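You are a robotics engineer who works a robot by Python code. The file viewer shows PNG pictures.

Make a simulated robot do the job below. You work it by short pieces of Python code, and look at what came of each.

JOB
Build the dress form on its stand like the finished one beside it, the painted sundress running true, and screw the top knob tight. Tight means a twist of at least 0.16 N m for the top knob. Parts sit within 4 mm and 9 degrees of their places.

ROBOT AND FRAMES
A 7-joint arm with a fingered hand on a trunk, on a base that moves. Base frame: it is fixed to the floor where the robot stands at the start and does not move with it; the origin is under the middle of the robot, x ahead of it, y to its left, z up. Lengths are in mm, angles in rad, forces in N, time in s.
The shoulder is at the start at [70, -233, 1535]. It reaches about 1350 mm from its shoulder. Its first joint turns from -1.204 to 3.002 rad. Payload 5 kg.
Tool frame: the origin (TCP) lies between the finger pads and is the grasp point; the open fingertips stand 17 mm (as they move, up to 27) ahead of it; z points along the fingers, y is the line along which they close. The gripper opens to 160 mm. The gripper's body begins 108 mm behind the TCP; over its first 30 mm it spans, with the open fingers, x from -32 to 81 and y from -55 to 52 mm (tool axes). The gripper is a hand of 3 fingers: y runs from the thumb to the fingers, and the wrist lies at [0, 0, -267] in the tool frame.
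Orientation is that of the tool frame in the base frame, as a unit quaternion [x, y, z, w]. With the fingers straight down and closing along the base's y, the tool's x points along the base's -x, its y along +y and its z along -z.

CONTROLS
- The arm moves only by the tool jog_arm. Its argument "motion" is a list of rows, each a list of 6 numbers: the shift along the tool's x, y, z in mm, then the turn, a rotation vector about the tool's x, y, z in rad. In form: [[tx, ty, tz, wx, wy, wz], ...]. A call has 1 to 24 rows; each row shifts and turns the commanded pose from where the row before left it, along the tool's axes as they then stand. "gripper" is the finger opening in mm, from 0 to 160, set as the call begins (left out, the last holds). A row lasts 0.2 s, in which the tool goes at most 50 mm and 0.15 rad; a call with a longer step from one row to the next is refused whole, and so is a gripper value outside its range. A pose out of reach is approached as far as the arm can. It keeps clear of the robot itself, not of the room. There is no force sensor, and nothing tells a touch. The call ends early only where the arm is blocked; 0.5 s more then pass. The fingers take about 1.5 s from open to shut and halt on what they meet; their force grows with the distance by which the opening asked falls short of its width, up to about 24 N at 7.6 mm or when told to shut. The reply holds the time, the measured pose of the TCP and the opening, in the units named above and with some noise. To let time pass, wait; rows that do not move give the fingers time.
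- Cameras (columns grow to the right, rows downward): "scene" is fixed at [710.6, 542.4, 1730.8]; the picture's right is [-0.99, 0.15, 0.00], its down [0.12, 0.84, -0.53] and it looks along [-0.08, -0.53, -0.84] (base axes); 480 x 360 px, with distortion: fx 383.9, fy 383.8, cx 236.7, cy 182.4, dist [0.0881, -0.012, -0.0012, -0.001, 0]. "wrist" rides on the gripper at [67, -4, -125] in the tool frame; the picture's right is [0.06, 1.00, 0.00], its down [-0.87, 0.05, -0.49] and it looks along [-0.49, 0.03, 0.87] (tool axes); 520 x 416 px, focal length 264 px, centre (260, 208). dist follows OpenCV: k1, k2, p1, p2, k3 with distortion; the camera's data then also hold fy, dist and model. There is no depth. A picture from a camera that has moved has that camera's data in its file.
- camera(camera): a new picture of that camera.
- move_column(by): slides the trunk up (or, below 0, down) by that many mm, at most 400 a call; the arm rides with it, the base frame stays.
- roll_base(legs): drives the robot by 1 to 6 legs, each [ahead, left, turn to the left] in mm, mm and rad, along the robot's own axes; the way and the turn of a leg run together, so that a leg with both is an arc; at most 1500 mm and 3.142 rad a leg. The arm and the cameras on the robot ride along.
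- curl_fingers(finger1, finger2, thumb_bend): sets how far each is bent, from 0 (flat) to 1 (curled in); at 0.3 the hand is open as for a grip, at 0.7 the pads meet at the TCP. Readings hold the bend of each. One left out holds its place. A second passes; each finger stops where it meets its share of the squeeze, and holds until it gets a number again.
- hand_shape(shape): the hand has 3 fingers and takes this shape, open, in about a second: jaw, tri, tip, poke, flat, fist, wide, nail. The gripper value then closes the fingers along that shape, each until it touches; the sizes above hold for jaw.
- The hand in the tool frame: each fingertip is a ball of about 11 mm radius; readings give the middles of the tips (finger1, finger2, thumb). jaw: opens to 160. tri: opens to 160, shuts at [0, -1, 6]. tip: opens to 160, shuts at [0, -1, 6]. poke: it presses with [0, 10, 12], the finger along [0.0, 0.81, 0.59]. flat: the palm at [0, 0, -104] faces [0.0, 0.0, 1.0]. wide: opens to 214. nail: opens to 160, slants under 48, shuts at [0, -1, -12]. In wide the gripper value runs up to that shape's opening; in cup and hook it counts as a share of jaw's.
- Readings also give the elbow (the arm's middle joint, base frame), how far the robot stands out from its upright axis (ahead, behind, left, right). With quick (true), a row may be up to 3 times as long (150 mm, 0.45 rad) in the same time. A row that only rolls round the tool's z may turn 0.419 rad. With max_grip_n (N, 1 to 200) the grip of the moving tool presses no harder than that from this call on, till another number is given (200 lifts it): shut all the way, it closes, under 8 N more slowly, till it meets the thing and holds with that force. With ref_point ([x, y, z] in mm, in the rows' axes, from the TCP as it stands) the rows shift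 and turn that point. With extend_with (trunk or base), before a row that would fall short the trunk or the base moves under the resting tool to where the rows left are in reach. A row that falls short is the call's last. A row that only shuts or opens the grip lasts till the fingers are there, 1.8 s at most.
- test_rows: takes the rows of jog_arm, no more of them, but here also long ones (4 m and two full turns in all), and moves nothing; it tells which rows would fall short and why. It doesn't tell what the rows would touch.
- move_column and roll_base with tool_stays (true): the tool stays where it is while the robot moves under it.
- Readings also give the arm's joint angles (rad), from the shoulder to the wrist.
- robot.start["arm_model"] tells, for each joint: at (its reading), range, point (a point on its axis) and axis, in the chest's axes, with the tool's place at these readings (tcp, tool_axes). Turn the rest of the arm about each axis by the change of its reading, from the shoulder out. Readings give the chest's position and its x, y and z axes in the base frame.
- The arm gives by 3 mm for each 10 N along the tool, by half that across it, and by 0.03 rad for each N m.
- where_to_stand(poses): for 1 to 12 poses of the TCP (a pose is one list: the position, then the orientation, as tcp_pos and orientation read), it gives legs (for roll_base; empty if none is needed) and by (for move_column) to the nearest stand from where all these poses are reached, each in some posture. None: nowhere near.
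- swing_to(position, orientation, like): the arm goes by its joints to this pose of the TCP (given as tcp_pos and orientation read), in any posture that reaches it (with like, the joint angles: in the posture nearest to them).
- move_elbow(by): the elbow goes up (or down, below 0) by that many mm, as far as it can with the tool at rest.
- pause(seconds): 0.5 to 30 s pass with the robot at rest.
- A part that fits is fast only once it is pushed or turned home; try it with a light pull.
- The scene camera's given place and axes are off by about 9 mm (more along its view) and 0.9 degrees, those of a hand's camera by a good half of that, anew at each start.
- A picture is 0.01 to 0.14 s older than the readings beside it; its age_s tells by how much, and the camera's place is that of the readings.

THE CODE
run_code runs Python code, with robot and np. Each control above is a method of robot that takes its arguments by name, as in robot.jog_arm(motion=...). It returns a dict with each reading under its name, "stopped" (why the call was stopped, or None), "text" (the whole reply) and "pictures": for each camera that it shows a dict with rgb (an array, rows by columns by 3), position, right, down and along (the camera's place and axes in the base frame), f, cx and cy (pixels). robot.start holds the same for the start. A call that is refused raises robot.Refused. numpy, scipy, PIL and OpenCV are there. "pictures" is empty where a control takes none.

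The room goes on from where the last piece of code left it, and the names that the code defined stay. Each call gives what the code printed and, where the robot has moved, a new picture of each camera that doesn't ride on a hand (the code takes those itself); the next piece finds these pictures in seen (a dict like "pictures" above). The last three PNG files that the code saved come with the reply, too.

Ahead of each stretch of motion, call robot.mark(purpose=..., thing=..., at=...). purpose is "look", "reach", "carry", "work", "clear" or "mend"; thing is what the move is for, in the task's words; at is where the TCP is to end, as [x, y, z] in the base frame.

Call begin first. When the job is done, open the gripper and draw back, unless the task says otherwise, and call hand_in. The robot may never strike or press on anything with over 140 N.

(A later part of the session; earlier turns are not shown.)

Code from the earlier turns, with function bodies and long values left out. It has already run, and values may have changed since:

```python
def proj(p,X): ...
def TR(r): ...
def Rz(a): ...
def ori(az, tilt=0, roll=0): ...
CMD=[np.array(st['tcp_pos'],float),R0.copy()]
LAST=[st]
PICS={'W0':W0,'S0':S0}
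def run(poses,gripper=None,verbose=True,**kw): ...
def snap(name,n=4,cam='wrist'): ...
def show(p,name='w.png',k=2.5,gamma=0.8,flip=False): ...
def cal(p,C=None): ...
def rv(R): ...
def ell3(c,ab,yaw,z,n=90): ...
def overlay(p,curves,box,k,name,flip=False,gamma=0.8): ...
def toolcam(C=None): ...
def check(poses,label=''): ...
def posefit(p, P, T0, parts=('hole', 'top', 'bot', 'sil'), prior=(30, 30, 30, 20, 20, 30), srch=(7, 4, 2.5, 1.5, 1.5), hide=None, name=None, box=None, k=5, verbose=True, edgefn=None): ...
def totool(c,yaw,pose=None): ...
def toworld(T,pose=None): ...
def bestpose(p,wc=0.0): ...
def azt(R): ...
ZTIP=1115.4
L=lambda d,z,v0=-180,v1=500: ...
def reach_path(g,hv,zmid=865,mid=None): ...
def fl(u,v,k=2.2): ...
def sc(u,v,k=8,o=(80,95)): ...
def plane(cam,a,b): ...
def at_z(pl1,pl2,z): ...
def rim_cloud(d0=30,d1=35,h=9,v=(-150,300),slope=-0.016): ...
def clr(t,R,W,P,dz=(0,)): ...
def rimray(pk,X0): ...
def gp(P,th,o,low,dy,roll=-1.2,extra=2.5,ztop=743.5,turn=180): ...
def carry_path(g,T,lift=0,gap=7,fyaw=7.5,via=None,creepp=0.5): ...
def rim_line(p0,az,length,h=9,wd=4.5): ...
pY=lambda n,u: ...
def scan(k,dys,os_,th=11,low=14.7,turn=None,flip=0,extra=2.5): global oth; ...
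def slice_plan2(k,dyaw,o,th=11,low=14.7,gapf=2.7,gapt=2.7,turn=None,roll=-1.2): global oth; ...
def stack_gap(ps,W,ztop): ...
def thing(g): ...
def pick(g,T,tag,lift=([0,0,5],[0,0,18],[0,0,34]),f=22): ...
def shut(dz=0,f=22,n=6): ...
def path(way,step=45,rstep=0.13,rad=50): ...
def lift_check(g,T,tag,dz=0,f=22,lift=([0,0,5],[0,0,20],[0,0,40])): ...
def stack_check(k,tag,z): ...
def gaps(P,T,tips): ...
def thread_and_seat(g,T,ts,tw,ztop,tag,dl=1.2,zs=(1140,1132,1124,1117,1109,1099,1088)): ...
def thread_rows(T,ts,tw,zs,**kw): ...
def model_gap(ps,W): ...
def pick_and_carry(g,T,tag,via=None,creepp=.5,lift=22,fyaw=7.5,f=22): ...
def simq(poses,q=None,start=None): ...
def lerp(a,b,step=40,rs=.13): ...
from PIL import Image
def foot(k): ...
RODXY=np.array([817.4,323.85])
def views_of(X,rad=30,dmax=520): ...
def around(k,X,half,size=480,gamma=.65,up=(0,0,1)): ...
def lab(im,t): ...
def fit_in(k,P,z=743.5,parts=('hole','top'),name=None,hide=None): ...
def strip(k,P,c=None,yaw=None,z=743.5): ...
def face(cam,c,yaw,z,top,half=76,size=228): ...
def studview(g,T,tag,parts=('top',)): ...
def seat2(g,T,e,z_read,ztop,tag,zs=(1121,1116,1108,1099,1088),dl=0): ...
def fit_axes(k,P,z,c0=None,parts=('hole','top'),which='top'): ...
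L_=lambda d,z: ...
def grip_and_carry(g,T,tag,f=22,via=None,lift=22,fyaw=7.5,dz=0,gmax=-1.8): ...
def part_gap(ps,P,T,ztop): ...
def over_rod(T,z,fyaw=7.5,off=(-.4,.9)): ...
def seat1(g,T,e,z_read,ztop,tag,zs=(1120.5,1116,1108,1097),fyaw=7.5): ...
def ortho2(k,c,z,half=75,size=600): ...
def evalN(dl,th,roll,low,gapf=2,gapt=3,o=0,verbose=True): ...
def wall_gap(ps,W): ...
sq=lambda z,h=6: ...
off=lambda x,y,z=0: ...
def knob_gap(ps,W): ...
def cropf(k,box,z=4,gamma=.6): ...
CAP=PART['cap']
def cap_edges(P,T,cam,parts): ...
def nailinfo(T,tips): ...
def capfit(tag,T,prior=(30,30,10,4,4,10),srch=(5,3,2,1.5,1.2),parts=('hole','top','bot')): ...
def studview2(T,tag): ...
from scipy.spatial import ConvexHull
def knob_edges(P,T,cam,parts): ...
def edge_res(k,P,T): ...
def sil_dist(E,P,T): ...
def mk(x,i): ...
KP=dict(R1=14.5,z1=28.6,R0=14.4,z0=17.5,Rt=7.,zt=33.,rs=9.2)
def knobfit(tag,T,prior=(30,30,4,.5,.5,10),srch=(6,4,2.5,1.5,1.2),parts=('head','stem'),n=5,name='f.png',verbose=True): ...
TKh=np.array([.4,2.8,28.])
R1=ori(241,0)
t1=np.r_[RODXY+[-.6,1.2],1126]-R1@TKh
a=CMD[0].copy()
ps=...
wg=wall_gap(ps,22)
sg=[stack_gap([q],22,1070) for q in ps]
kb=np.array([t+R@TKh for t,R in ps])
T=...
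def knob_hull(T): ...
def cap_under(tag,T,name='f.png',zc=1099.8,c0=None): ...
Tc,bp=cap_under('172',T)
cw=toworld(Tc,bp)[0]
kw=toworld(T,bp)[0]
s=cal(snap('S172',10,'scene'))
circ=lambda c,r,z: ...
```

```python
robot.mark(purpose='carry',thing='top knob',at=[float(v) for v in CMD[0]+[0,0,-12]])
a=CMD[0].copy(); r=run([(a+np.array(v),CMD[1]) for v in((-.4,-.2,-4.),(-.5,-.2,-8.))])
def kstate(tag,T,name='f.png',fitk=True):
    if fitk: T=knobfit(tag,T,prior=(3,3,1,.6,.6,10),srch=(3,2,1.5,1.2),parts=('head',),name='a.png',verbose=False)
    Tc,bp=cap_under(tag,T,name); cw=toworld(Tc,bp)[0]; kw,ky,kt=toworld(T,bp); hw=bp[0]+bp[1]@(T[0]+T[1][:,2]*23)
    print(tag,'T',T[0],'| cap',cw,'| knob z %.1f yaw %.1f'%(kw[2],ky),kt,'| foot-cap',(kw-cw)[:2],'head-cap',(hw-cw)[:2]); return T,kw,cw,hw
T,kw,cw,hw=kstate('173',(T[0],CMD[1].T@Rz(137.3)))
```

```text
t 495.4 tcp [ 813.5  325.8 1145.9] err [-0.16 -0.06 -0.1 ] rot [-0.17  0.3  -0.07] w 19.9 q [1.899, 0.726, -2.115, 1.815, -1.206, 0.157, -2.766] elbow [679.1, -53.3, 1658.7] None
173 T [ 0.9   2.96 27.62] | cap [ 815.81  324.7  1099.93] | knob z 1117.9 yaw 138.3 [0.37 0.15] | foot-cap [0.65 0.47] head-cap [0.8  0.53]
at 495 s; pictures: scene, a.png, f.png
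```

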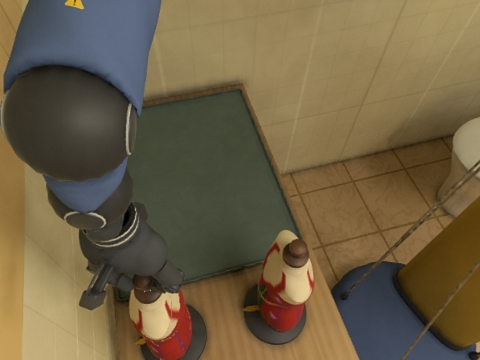

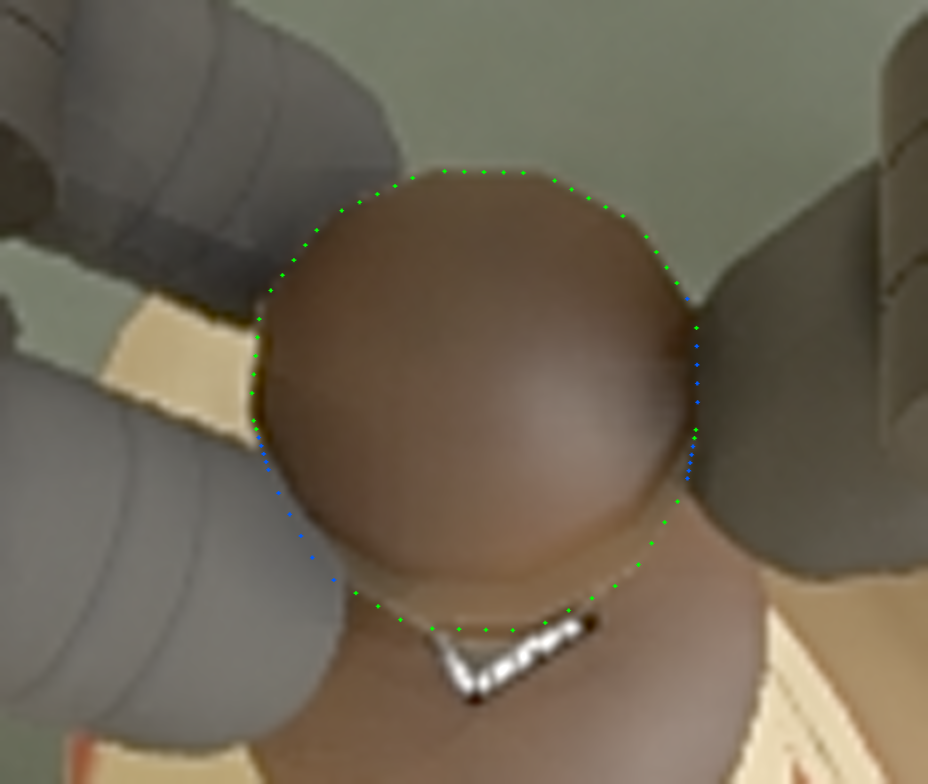

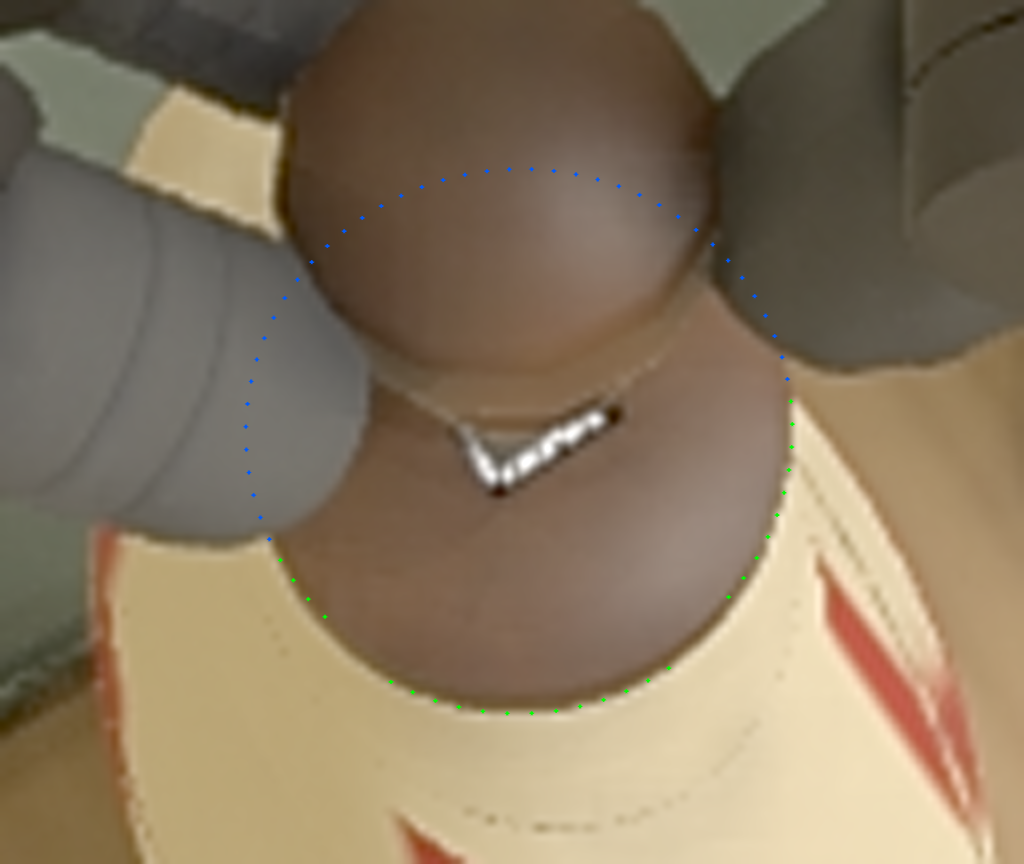

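```python
ims=[]
for k in('P170','P171','P173'):
    im=cropf(k,(218,192,284,270),7,.45); im[::35,:,0]=255; im[:,::35,0]=255; ims.append(im)
Image.fromarray(np.hstack(ims)).save('a.png')
for k in('171','173'):
    for pr in (.3,3):
        Tq=posefit(PICS['P'+k],KP,(np.array([.4,2.8,27.8]),np.diag([1,-1,-1.])@Rz(-14+90)),parts=('head','stem'),prior=(3,3,1,pr,pr,10),edgefn=knob_edges,srch=(1.5,1.2,1.),verbose=False); print(k,pr,Tq[0],np.degrees(-Tq[1][:2,2]))
```

```text
171 0.3 [ 0.42  3.19 27.69] [-0.53 -0.15]
171 3 [ 0.53  2.83 27.57] [-0.41 -0.96]
173 0.3 [ 0.5   3.07 28.27] [-0.05 -0.07]
173 3 [ 0.06  2.47 27.97] [-1.72 -1.38]
at 495 s; pictures: a.png
```

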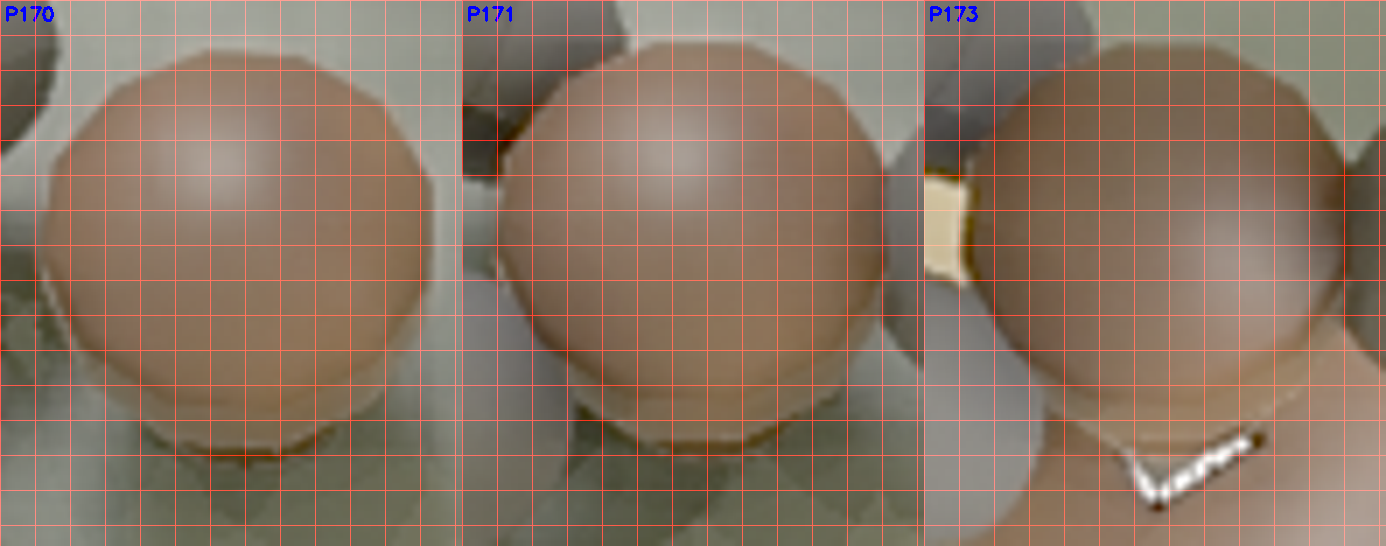

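```python
T=(np.array([.45,3.0,27.9]),np.diag([1,-1,-1.])@Rz(76))
a=CMD[0].copy(); r=run([(a+np.array(v),CMD[1]) for v in((-.4,-.1,-1.5),(-.4,-.1,-3.5),(-.4,-.1,-5.5))])
def kstate(tag,T,name='f.png',c0=None):
    p=snap('P'+tag,5); T=posefit(p,KP,T,parts=('head','stem'),prior=(3,3,2,.6,.6,10),edgefn=knob_edges,srch=(2,1.2,1.),verbose=False,name='a.png')
    Tc,bp=cap_under(tag,T,name,c0=c0); cw=toworld(Tc,bp)[0]; kw,ky,kt=toworld(T,bp); hw=bp[0]+bp[1]@(T[0]+T[1][:,2]*23)
    print(tag,'T',T[0],'| cap',cw,'| knob z %.1f yaw %.1f'%(kw[2],ky),kt,'| foot-cap',(kw-cw)[:2],'head-cap',(hw-cw)[:2]); return T,kw,cw,hw
T,kw,cw,hw=kstate('174',T)
```

```text
t 496.4 tcp [ 813.4  325.5 1142.3] err [ 0.14 -0.26  1.8 ] rot [-0.27  0.24 -0.07] w 19.8 q [1.89, 0.726, -2.117, 1.813, -1.201, 0.15, -2.765] elbow [677.4, -51.1, 1653.3] None
174 T [ 0.37  2.91 28.13] | cap [ 815.76  323.74 1099.98] | knob z 1113.3 yaw 138.0 [1.01 0.36] | foot-cap [0.34 0.71] head-cap [0.74 0.85]
at 496 s; pictures: scene, a.png, f.png
```

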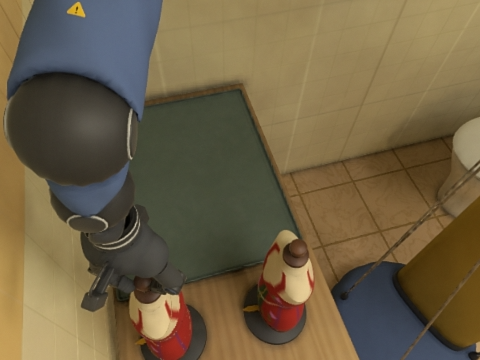

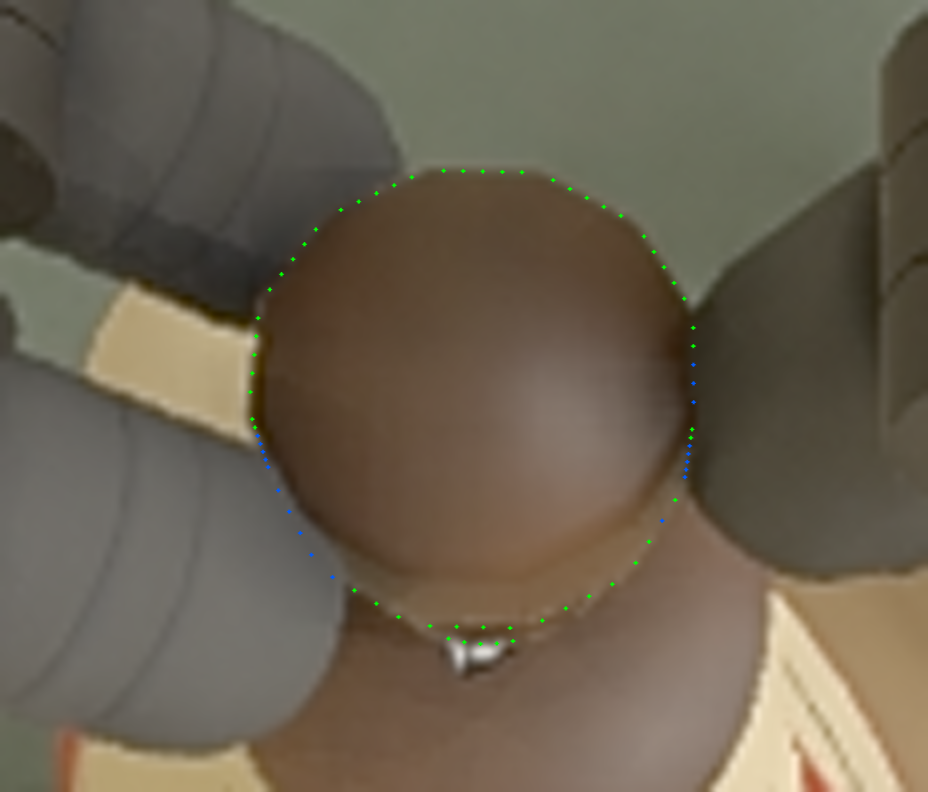

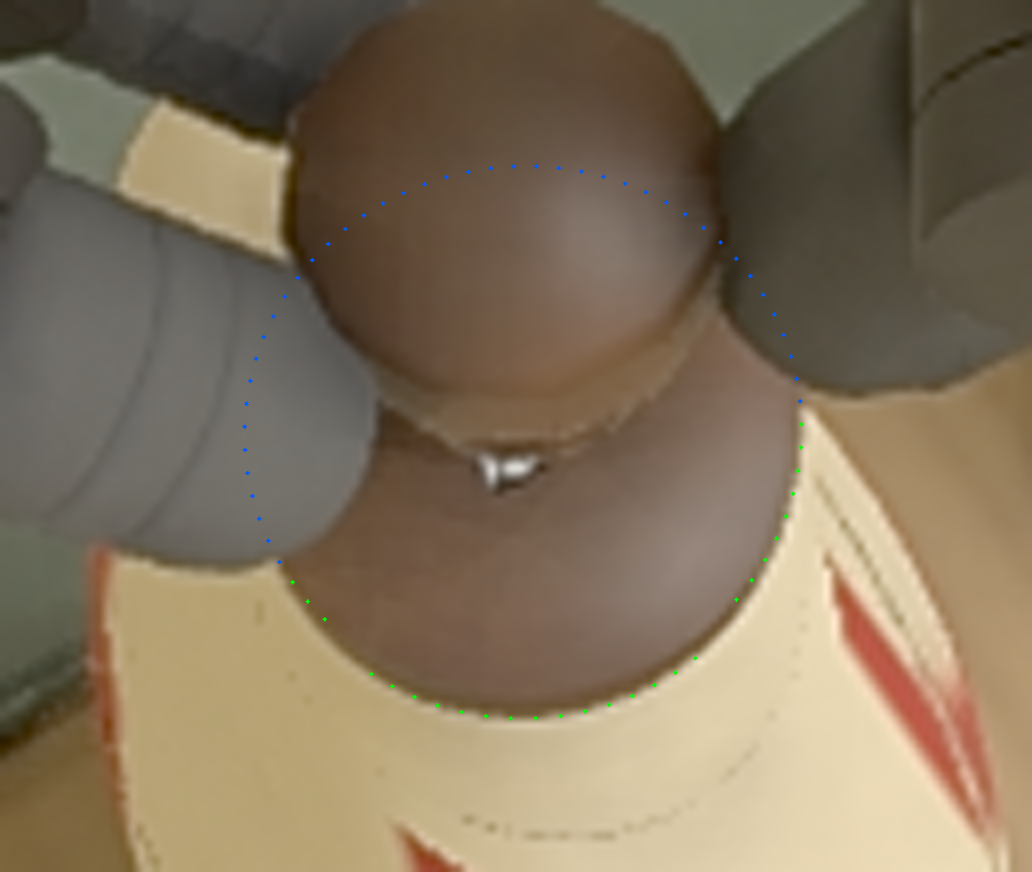

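```python
def cap_under(tag,T,name='f.png',zc=1099.8,c0=None,pz=5):
    p=PICS['P'+tag]; bp=bestpose(p); H=knob_hull(T)
    def ef(P,Tq,cam,parts):
        M_,Tn,lb=cap_edges(P,Tq,cam,('top','bot')); X=M_@Tq[1].T+Tq[0]; uv=proj(cam,X); Hc=ConvexHull(uv); on=(uv@Hc.equations[:,:2].T+Hc.equations[:,2]).max(1)>-.35; return M_[on],Tn[on],lb[on]
    Tc=posefit(p,CAP,totool([*(RODXY+[-.8,.5] if c0 is None else c0),zc],7.5,bp),parts=('top','bot'),prior=(10,10,pz,.2,.2,.1),edgefn=ef,srch=(4,2.5,1.5,1.2),verbose=False,name=name,hide=lambda uv,lab:(uv@H.equations[:,:2].T+H.equations[:,2]).max(1)<2)
    return Tc,bp
for k in('172','173','174'): Tc,bp=cap_under(k,T,None); print(k,Tc[0],toworld(Tc,bp)[0],bp[0])
a=CMD[0].copy(); r=run([(a+np.array(v),CMD[1]) for v in((-.2,-.3,-1.5),(-.2,-.3,-3.))])
T,kw,cw,hw=kstate('175',T); Tc,bp=cap_under('175',T,None); print(Tc[0],bp[0])
```

```text
172 [ 0.36  2.37 52.19] [ 815.96  325.49 1100.58] [ 813.9   326.42 1152.77]
173 [ 0.43  2.71 44.6 ] [ 815.95  324.87 1100.96] [ 813.53  325.86 1145.57]
174 [ 0.17  3.09 38.96] [ 816.12  324.16 1102.5 ] [ 813.44  325.59 1141.47]
t 497.1 tcp [ 813.1  325.3 1138. ] err [ 0.04 -0.16  0.5 ] rot [-0.12  0.2  -0.07] w 20.5 q [1.887, 0.728, -2.117, 1.813, -1.199, 0.147, -2.766] elbow [680.0, -52.6, 1652.6] None
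175 T [ 0.57  2.43 28.14] | cap [ 816.14  325.69 1102.45] | knob z 1109.4 yaw 137.0 [ 1.52 -0.68] | foot-cap [-0.88 -0.43] head-cap [-0.27 -0.71]
[ 1.39  3.01 35.12] [ 812.92  325.95 1137.58]
at 497 s; pictures: scene, a.png, f.png
```

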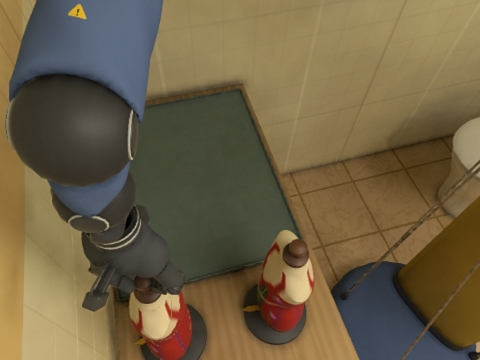

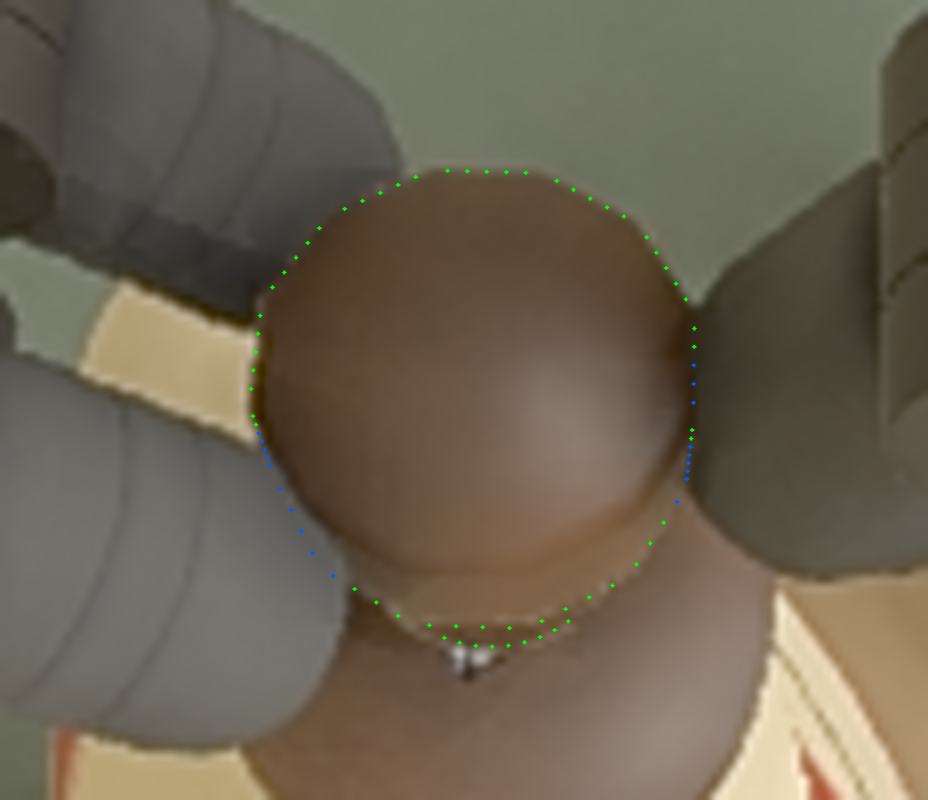

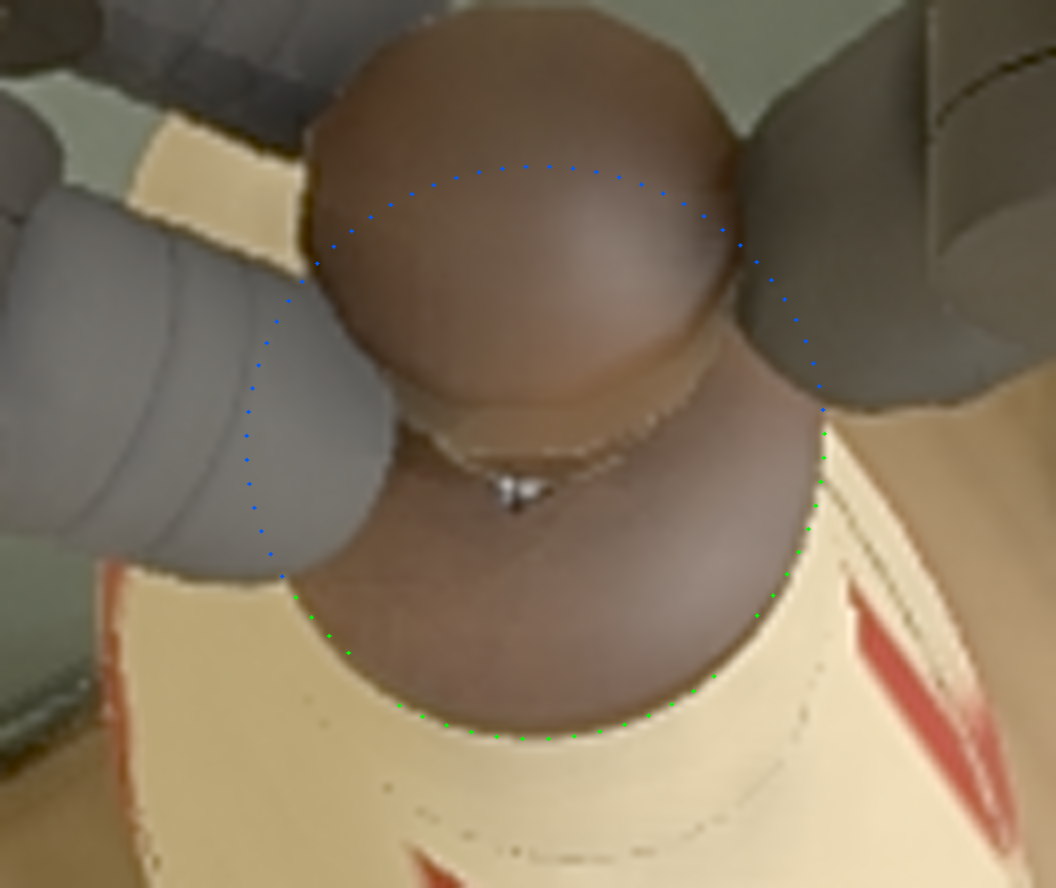

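```python
a=CMD[0].copy(); r=run([(a+np.array(v),CMD[1]) for v in((.25,.45,-1.5),(.25,.45,-3.))])
T,kw,cw,hw=kstate('176',T); Tc,bp=cap_under('176',T,None); print(Tc[0],bp[0])
```

```text
t 497.9 tcp [ 812.6  325.9 1133.8] err [-0.71 -0.01 -0.7 ] rot [-0.12  0.2  -0.17] w 20.5 q [1.881, 0.724, -2.117, 1.812, -1.196, 0.143, -2.766] elbow [680.6, -52.8, 1648.9] None
176 T [ 0.33  2.62 28.53] | cap [ 815.96  324.72 1101.74] | knob z 1105.3 yaw 136.5 [ 1.64 -0.61] | foot-cap [-0.37 -0.09] head-cap [ 0.29 -0.34]
[ 0.6   2.9  32.09] [ 813.23  325.65 1133.83]
at 498 s; pictures: scene, a.png, f.png
```

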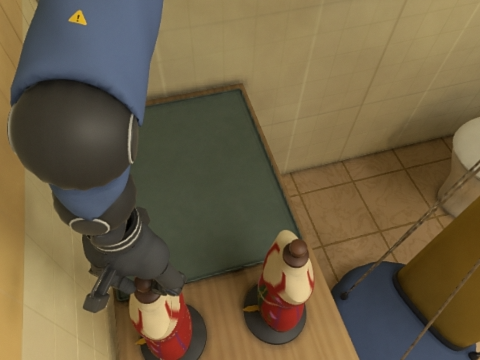

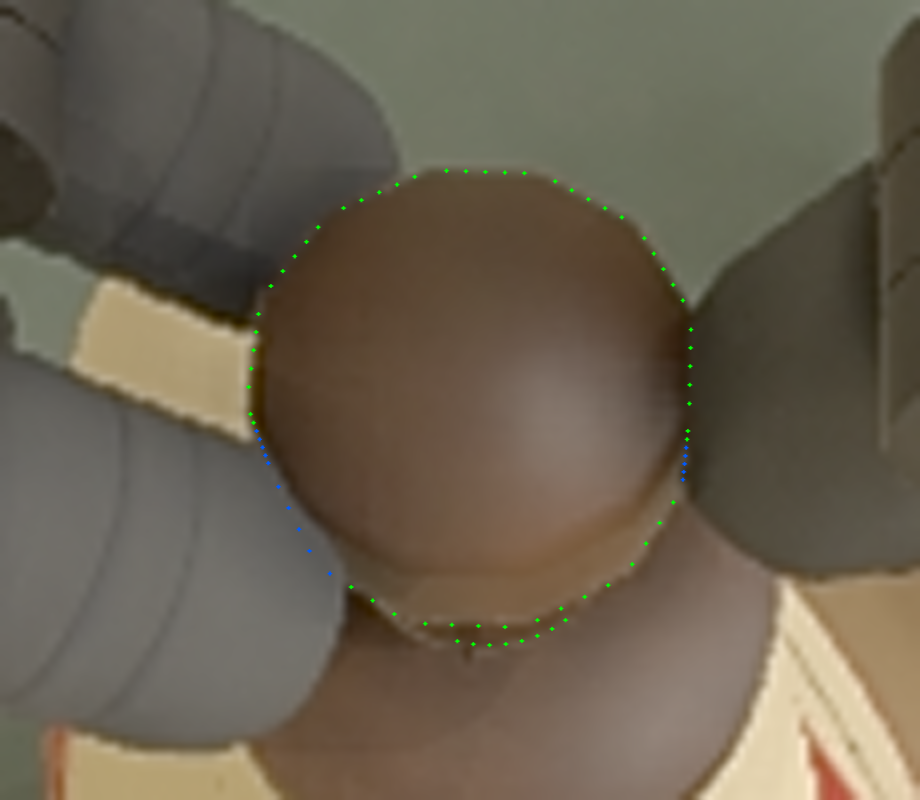

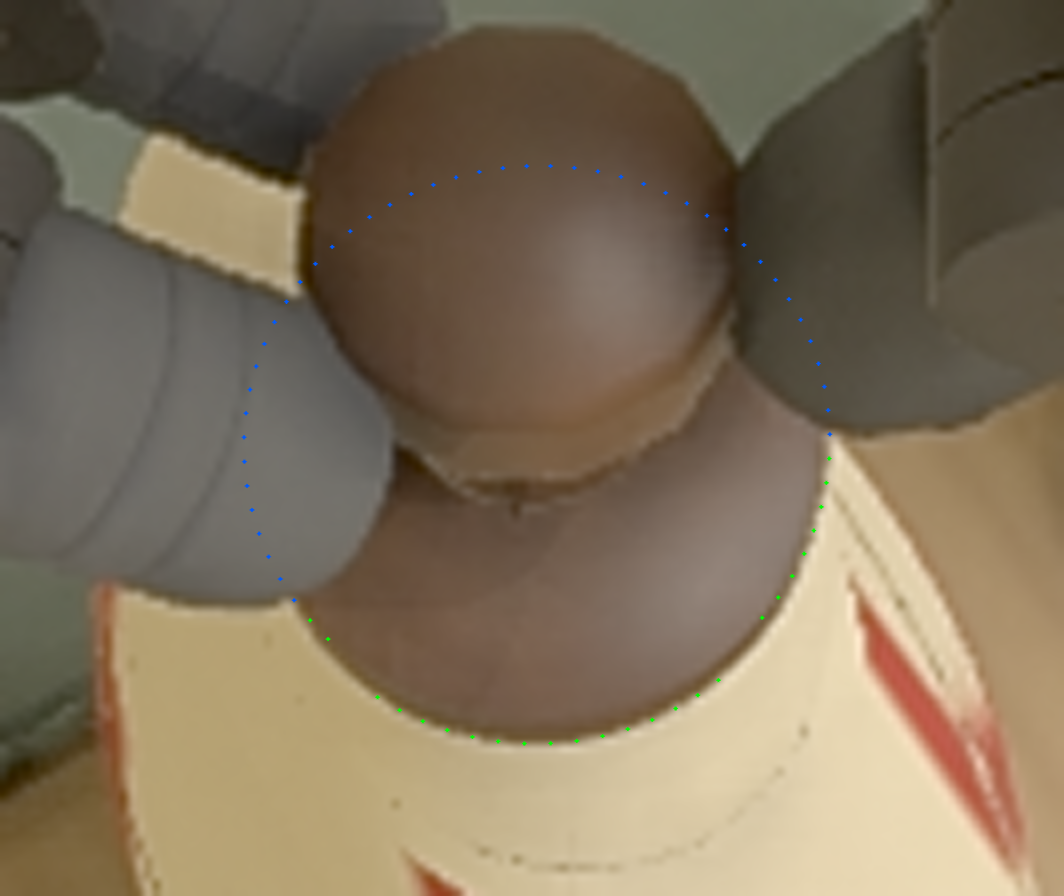

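```python
a=CMD[0].copy(); r=run([(a+np.array(v),CMD[1]) for v in((0,0,-1.5),(0,0,-3.))])
T,kw,cw,hw=kstate('177',T); Tc,bp=cap_under('177',T,None); print(Tc[0],bp[0],r['fingertips'])
```

```text
t 498.4 tcp [ 812.6  326.1 1133.4] err [-0.71  0.19  1.9 ] rot [-0.16  0.04 -0.17] w 20.6 q [1.88, 0.724, -2.117, 1.81, -1.196, 0.141, -2.766] elbow [681.4, -51.1, 1648.6] None
177 T [ 0.16  2.65 28.19] | cap [ 815.88  324.73 1101.43] | knob z 1105.2 yaw 136.5 [ 1.66 -0.44] | foot-cap [-0.36 -0.08] head-cap [ 0.3  -0.26]
[ 0.41  2.93 31.93] [ 813.17  325.85 1133.36] [[14.7, 21.7, 6.4], [-15.5, 19.8, 6.3], [0.1, -21.6, 4.8]]
at 498 s; pictures: scene, a.png, f.png
```

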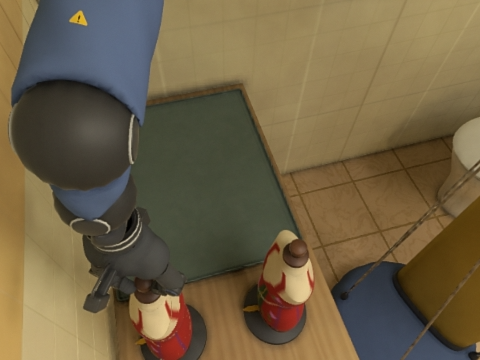

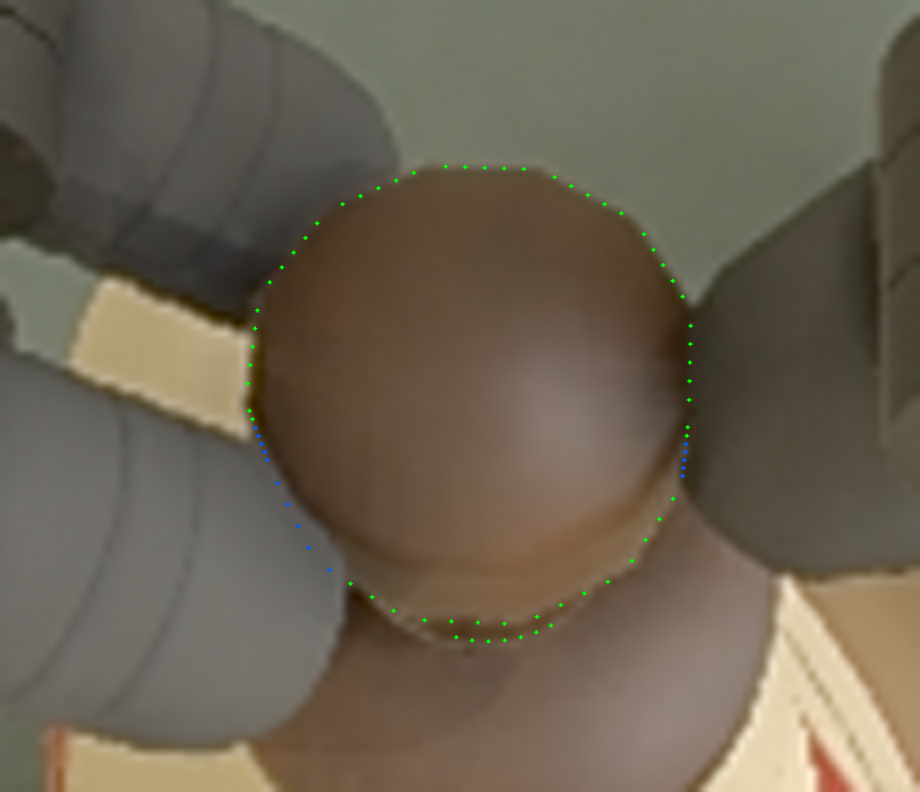

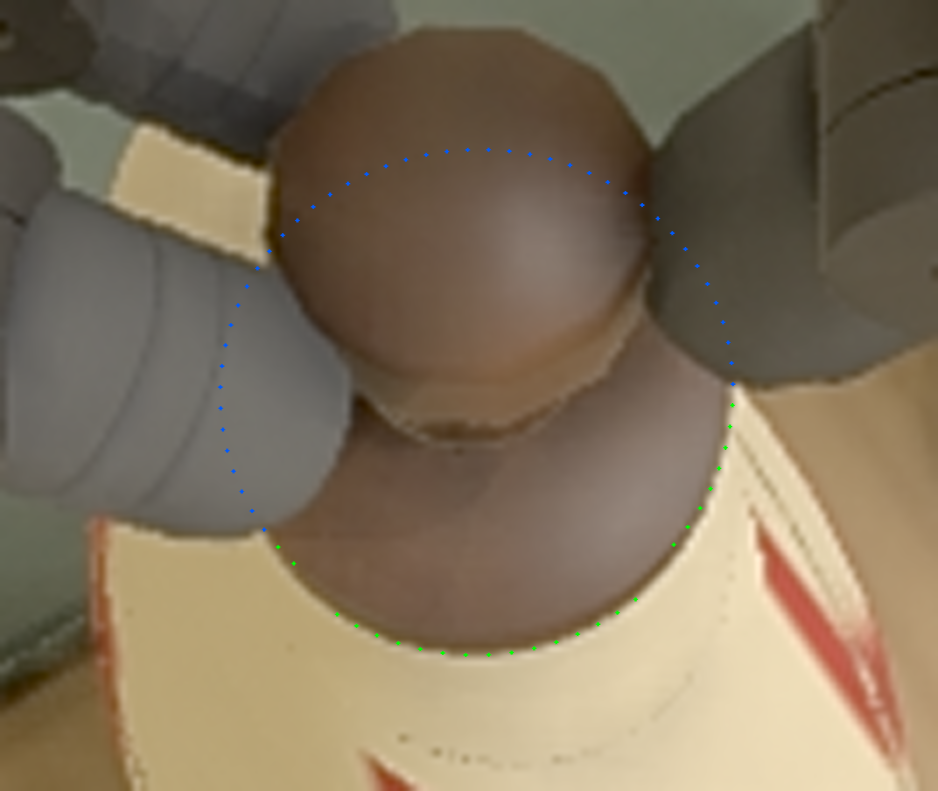

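```python
AXP=np.array([.4,2.8,0.]); TURNS=[]
def twist(ws,dz=0.,**kw):
    # rolls about the knob's axis; CMD follows
    rows=[[0,0,float(dz*w/sum(ws)) if dz else 0,0,0,float(w)] for w in ws]
    r=robot.jog_arm(motion=rows,ref_point=[float(v) for v in AXP],**kw); LAST[0]=r
    c=CMD[0]+CMD[1]@AXP+CMD[1][:,2]*dz; CMD[1]=CMD[1]@Rz(np.degrees(sum(ws))); CMD[0]=c-CMD[1]@AXP
    t,R=TR(r); print('t',r['time_s'],'tcp',t,'err',t-CMD[0],'rot',np.degrees(rv(R@CMD[1].T)),'w',r['width'],'q',r['joint angles'],'allow',r["joints allow a turn about the tool's z of"],r['stopped'])
    if r['stopped']: print(r['text']); raise RuntimeError('stopped')
    return r
ws=[.15,.3]+[.4]*12+[.25,.1]
c=CMD[0]+CMD[1]@AXP; ps=[(c-CMD[1]@Rz(np.degrees(a_))@AXP,CMD[1]@Rz(np.degrees(a_))) for a_ in np.cumsum(ws)]
print(sum(ws),wall_gap(ps,22),model_gap(ps,22))
S0=snap('S178',6,'scene')
if check(ps):
    robot.mark(purpose='work',thing='top knob',at=[float(v) for v in ps[-1][0]])
    try: r=twist(ws)
    except robot.Refused as e: print('refused',e)
```

```text
5.6000000000000005 [59, 51, 42, 44, 57, 51, 44, 48, 63, 72, 73, 74, 59, 49, 48, 49] 157
 n 16 err 0.0 arm clear [ 91. 290. 248.] hand-model 152 swing 104..120 marg [1.1  1.13 0.46 0.71 0.   1.87 0.24] qend [ 1.61  0.8  -1.71  1.78 -1.46  0.01  2.76]
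    every row is in reach
t 502.3 tcp [ 813.1  323.4 1133.3] err [-0.16 -0.61  1.8 ] rot [-0.26  0.22 -0.58] w 20.6 q [1.812, 0.752, -2.016, 1.801, -1.267, 0.105, 2.817] allow [0.175, -5.934] None
at 502 s; pictures: scene
```

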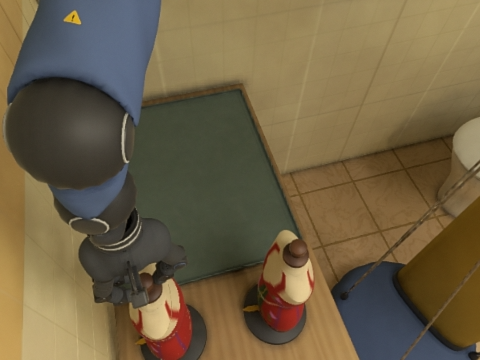

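```python
Tb=T; T,kw,cw,hw=kstate('179',T); Tc,bp=cap_under('179',T,None); print(Tc[0],bp[0],r['fingertips'],'slip',np.degrees(rv(T[1]@Tb[1].T)))
S1=snap('S179',6,'scene'); box=(125,285,215,360)
def sidebyside(ks,box,z=6):
    ims=[]
    for k in ks:
        a=np.clip(PICS[k]['rgb'],0,255)[box[1]:box[3],box[0]:box[2]]; a=(a/255)**.7*255
        im=np.array(Image.fromarray(a.astype(np.uint8)).resize(((box[2]-box[0])*z,(box[3]-box[1])*z),Image.BICUBIC)); im[::60,:,:]=im[::60,:,:]//2+100; im[:,::60,:]=im[:,::60,:]//2+100; ims.append(lab(im,k))
    return Image.fromarray(np.hstack(ims))
sidebyside(('S178','S179'),box,7).save('s.png'); show(PICS['P179'],'w.png',2,.6,flip=True)
```

```text
179 T [ 0.41  2.4  27.48] | cap [ 816.05  324.68 1101.91] | knob z 1104.9 yaw 178.2 [1.61 0.15] | foot-cap [-0.5  -0.26] head-cap [ 0.15 -0.2 ]
[ 0.59  2.95 30.46] [ 813.36  323.68 1132.39] [[14.7, 21.7, 6.4], [-15.5, 19.8, 6.3], [0.1, -21.6, 4.8]] slip [-0.25  0.61 -2.68]
at 502 s; pictures: f.png, s.png, w.png
```

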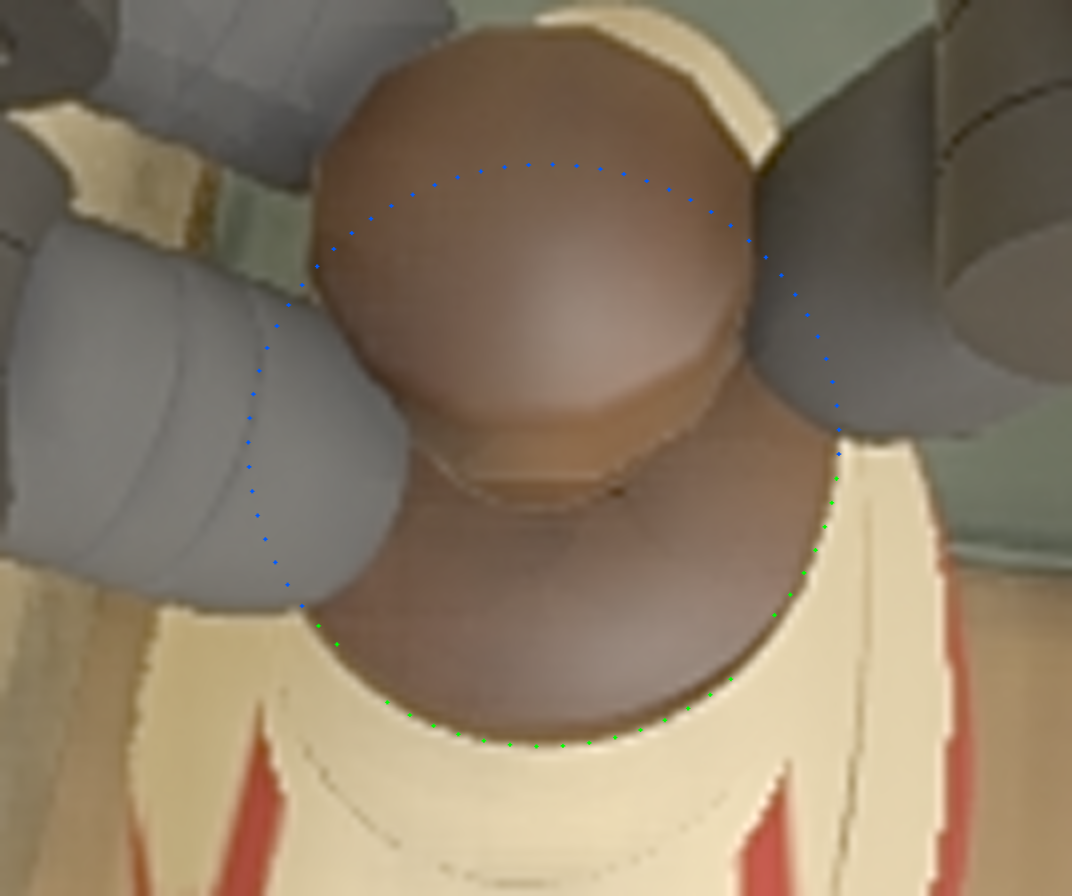

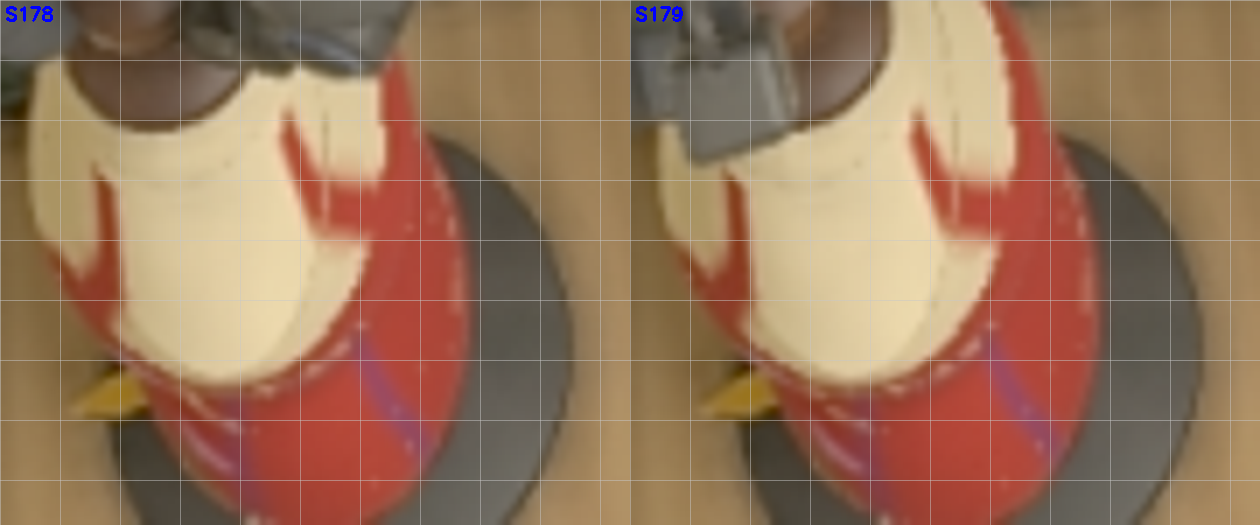

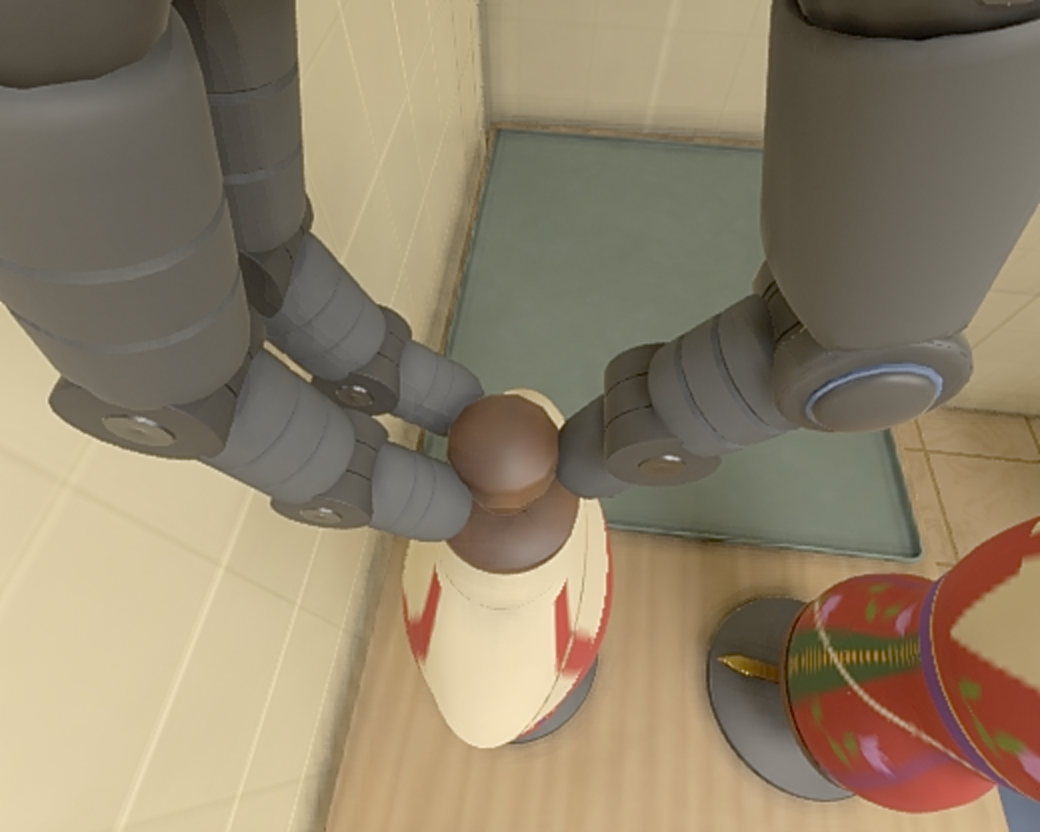

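```python
WS=[.2]+[.412]*13+[.204]   # 5.76 rad = eleven flats
robot.mark(purpose='work',thing='top knob',at=[float(v) for v in CMD[0]])
r=twist([0.]+[-w for w in WS],dz=-2.4,gripper=37.,max_grip_n=200)
T,kw,cw,hw=kstate('180',(T[0]+[0,0,1.4],T[1])); Tc,bp=cap_under('180',T,None); print(Tc[0],bp[0],r['fingertips'],'gap',Tc[0][2]-T[0][2]); show(PICS['P180'],'w.png',2,.6,flip=True)
```

```text
t 507.2 tcp [ 811.8  324.6 1134.8] err [-1.38 -0.87  0.9 ] rot [-0.16  0.03  0.04] w 36.4 q [2.101, 0.572, -2.503, 1.847, -0.871, 0.264, -2.82] allow [5.934, -0.175] None
180 T [ 0.96  3.02 29.32] | cap [ 814.89  324.58 1100.95] | knob z 1105.3 yaw 148.0 [ 1.4  -0.37] | foot-cap [-0.15  0.26] head-cap [0.41 0.11]
[ 0.78  3.25 33.69] [ 811.6   325.   1134.64] [[14.5, 28.6, 6.6], [-14.7, 28.9, 5.7], [-0.3, -30.2, 4.8]] gap 4.3628277258032355
at 507 s; pictures: scene, a.png, f.png, w.png
```

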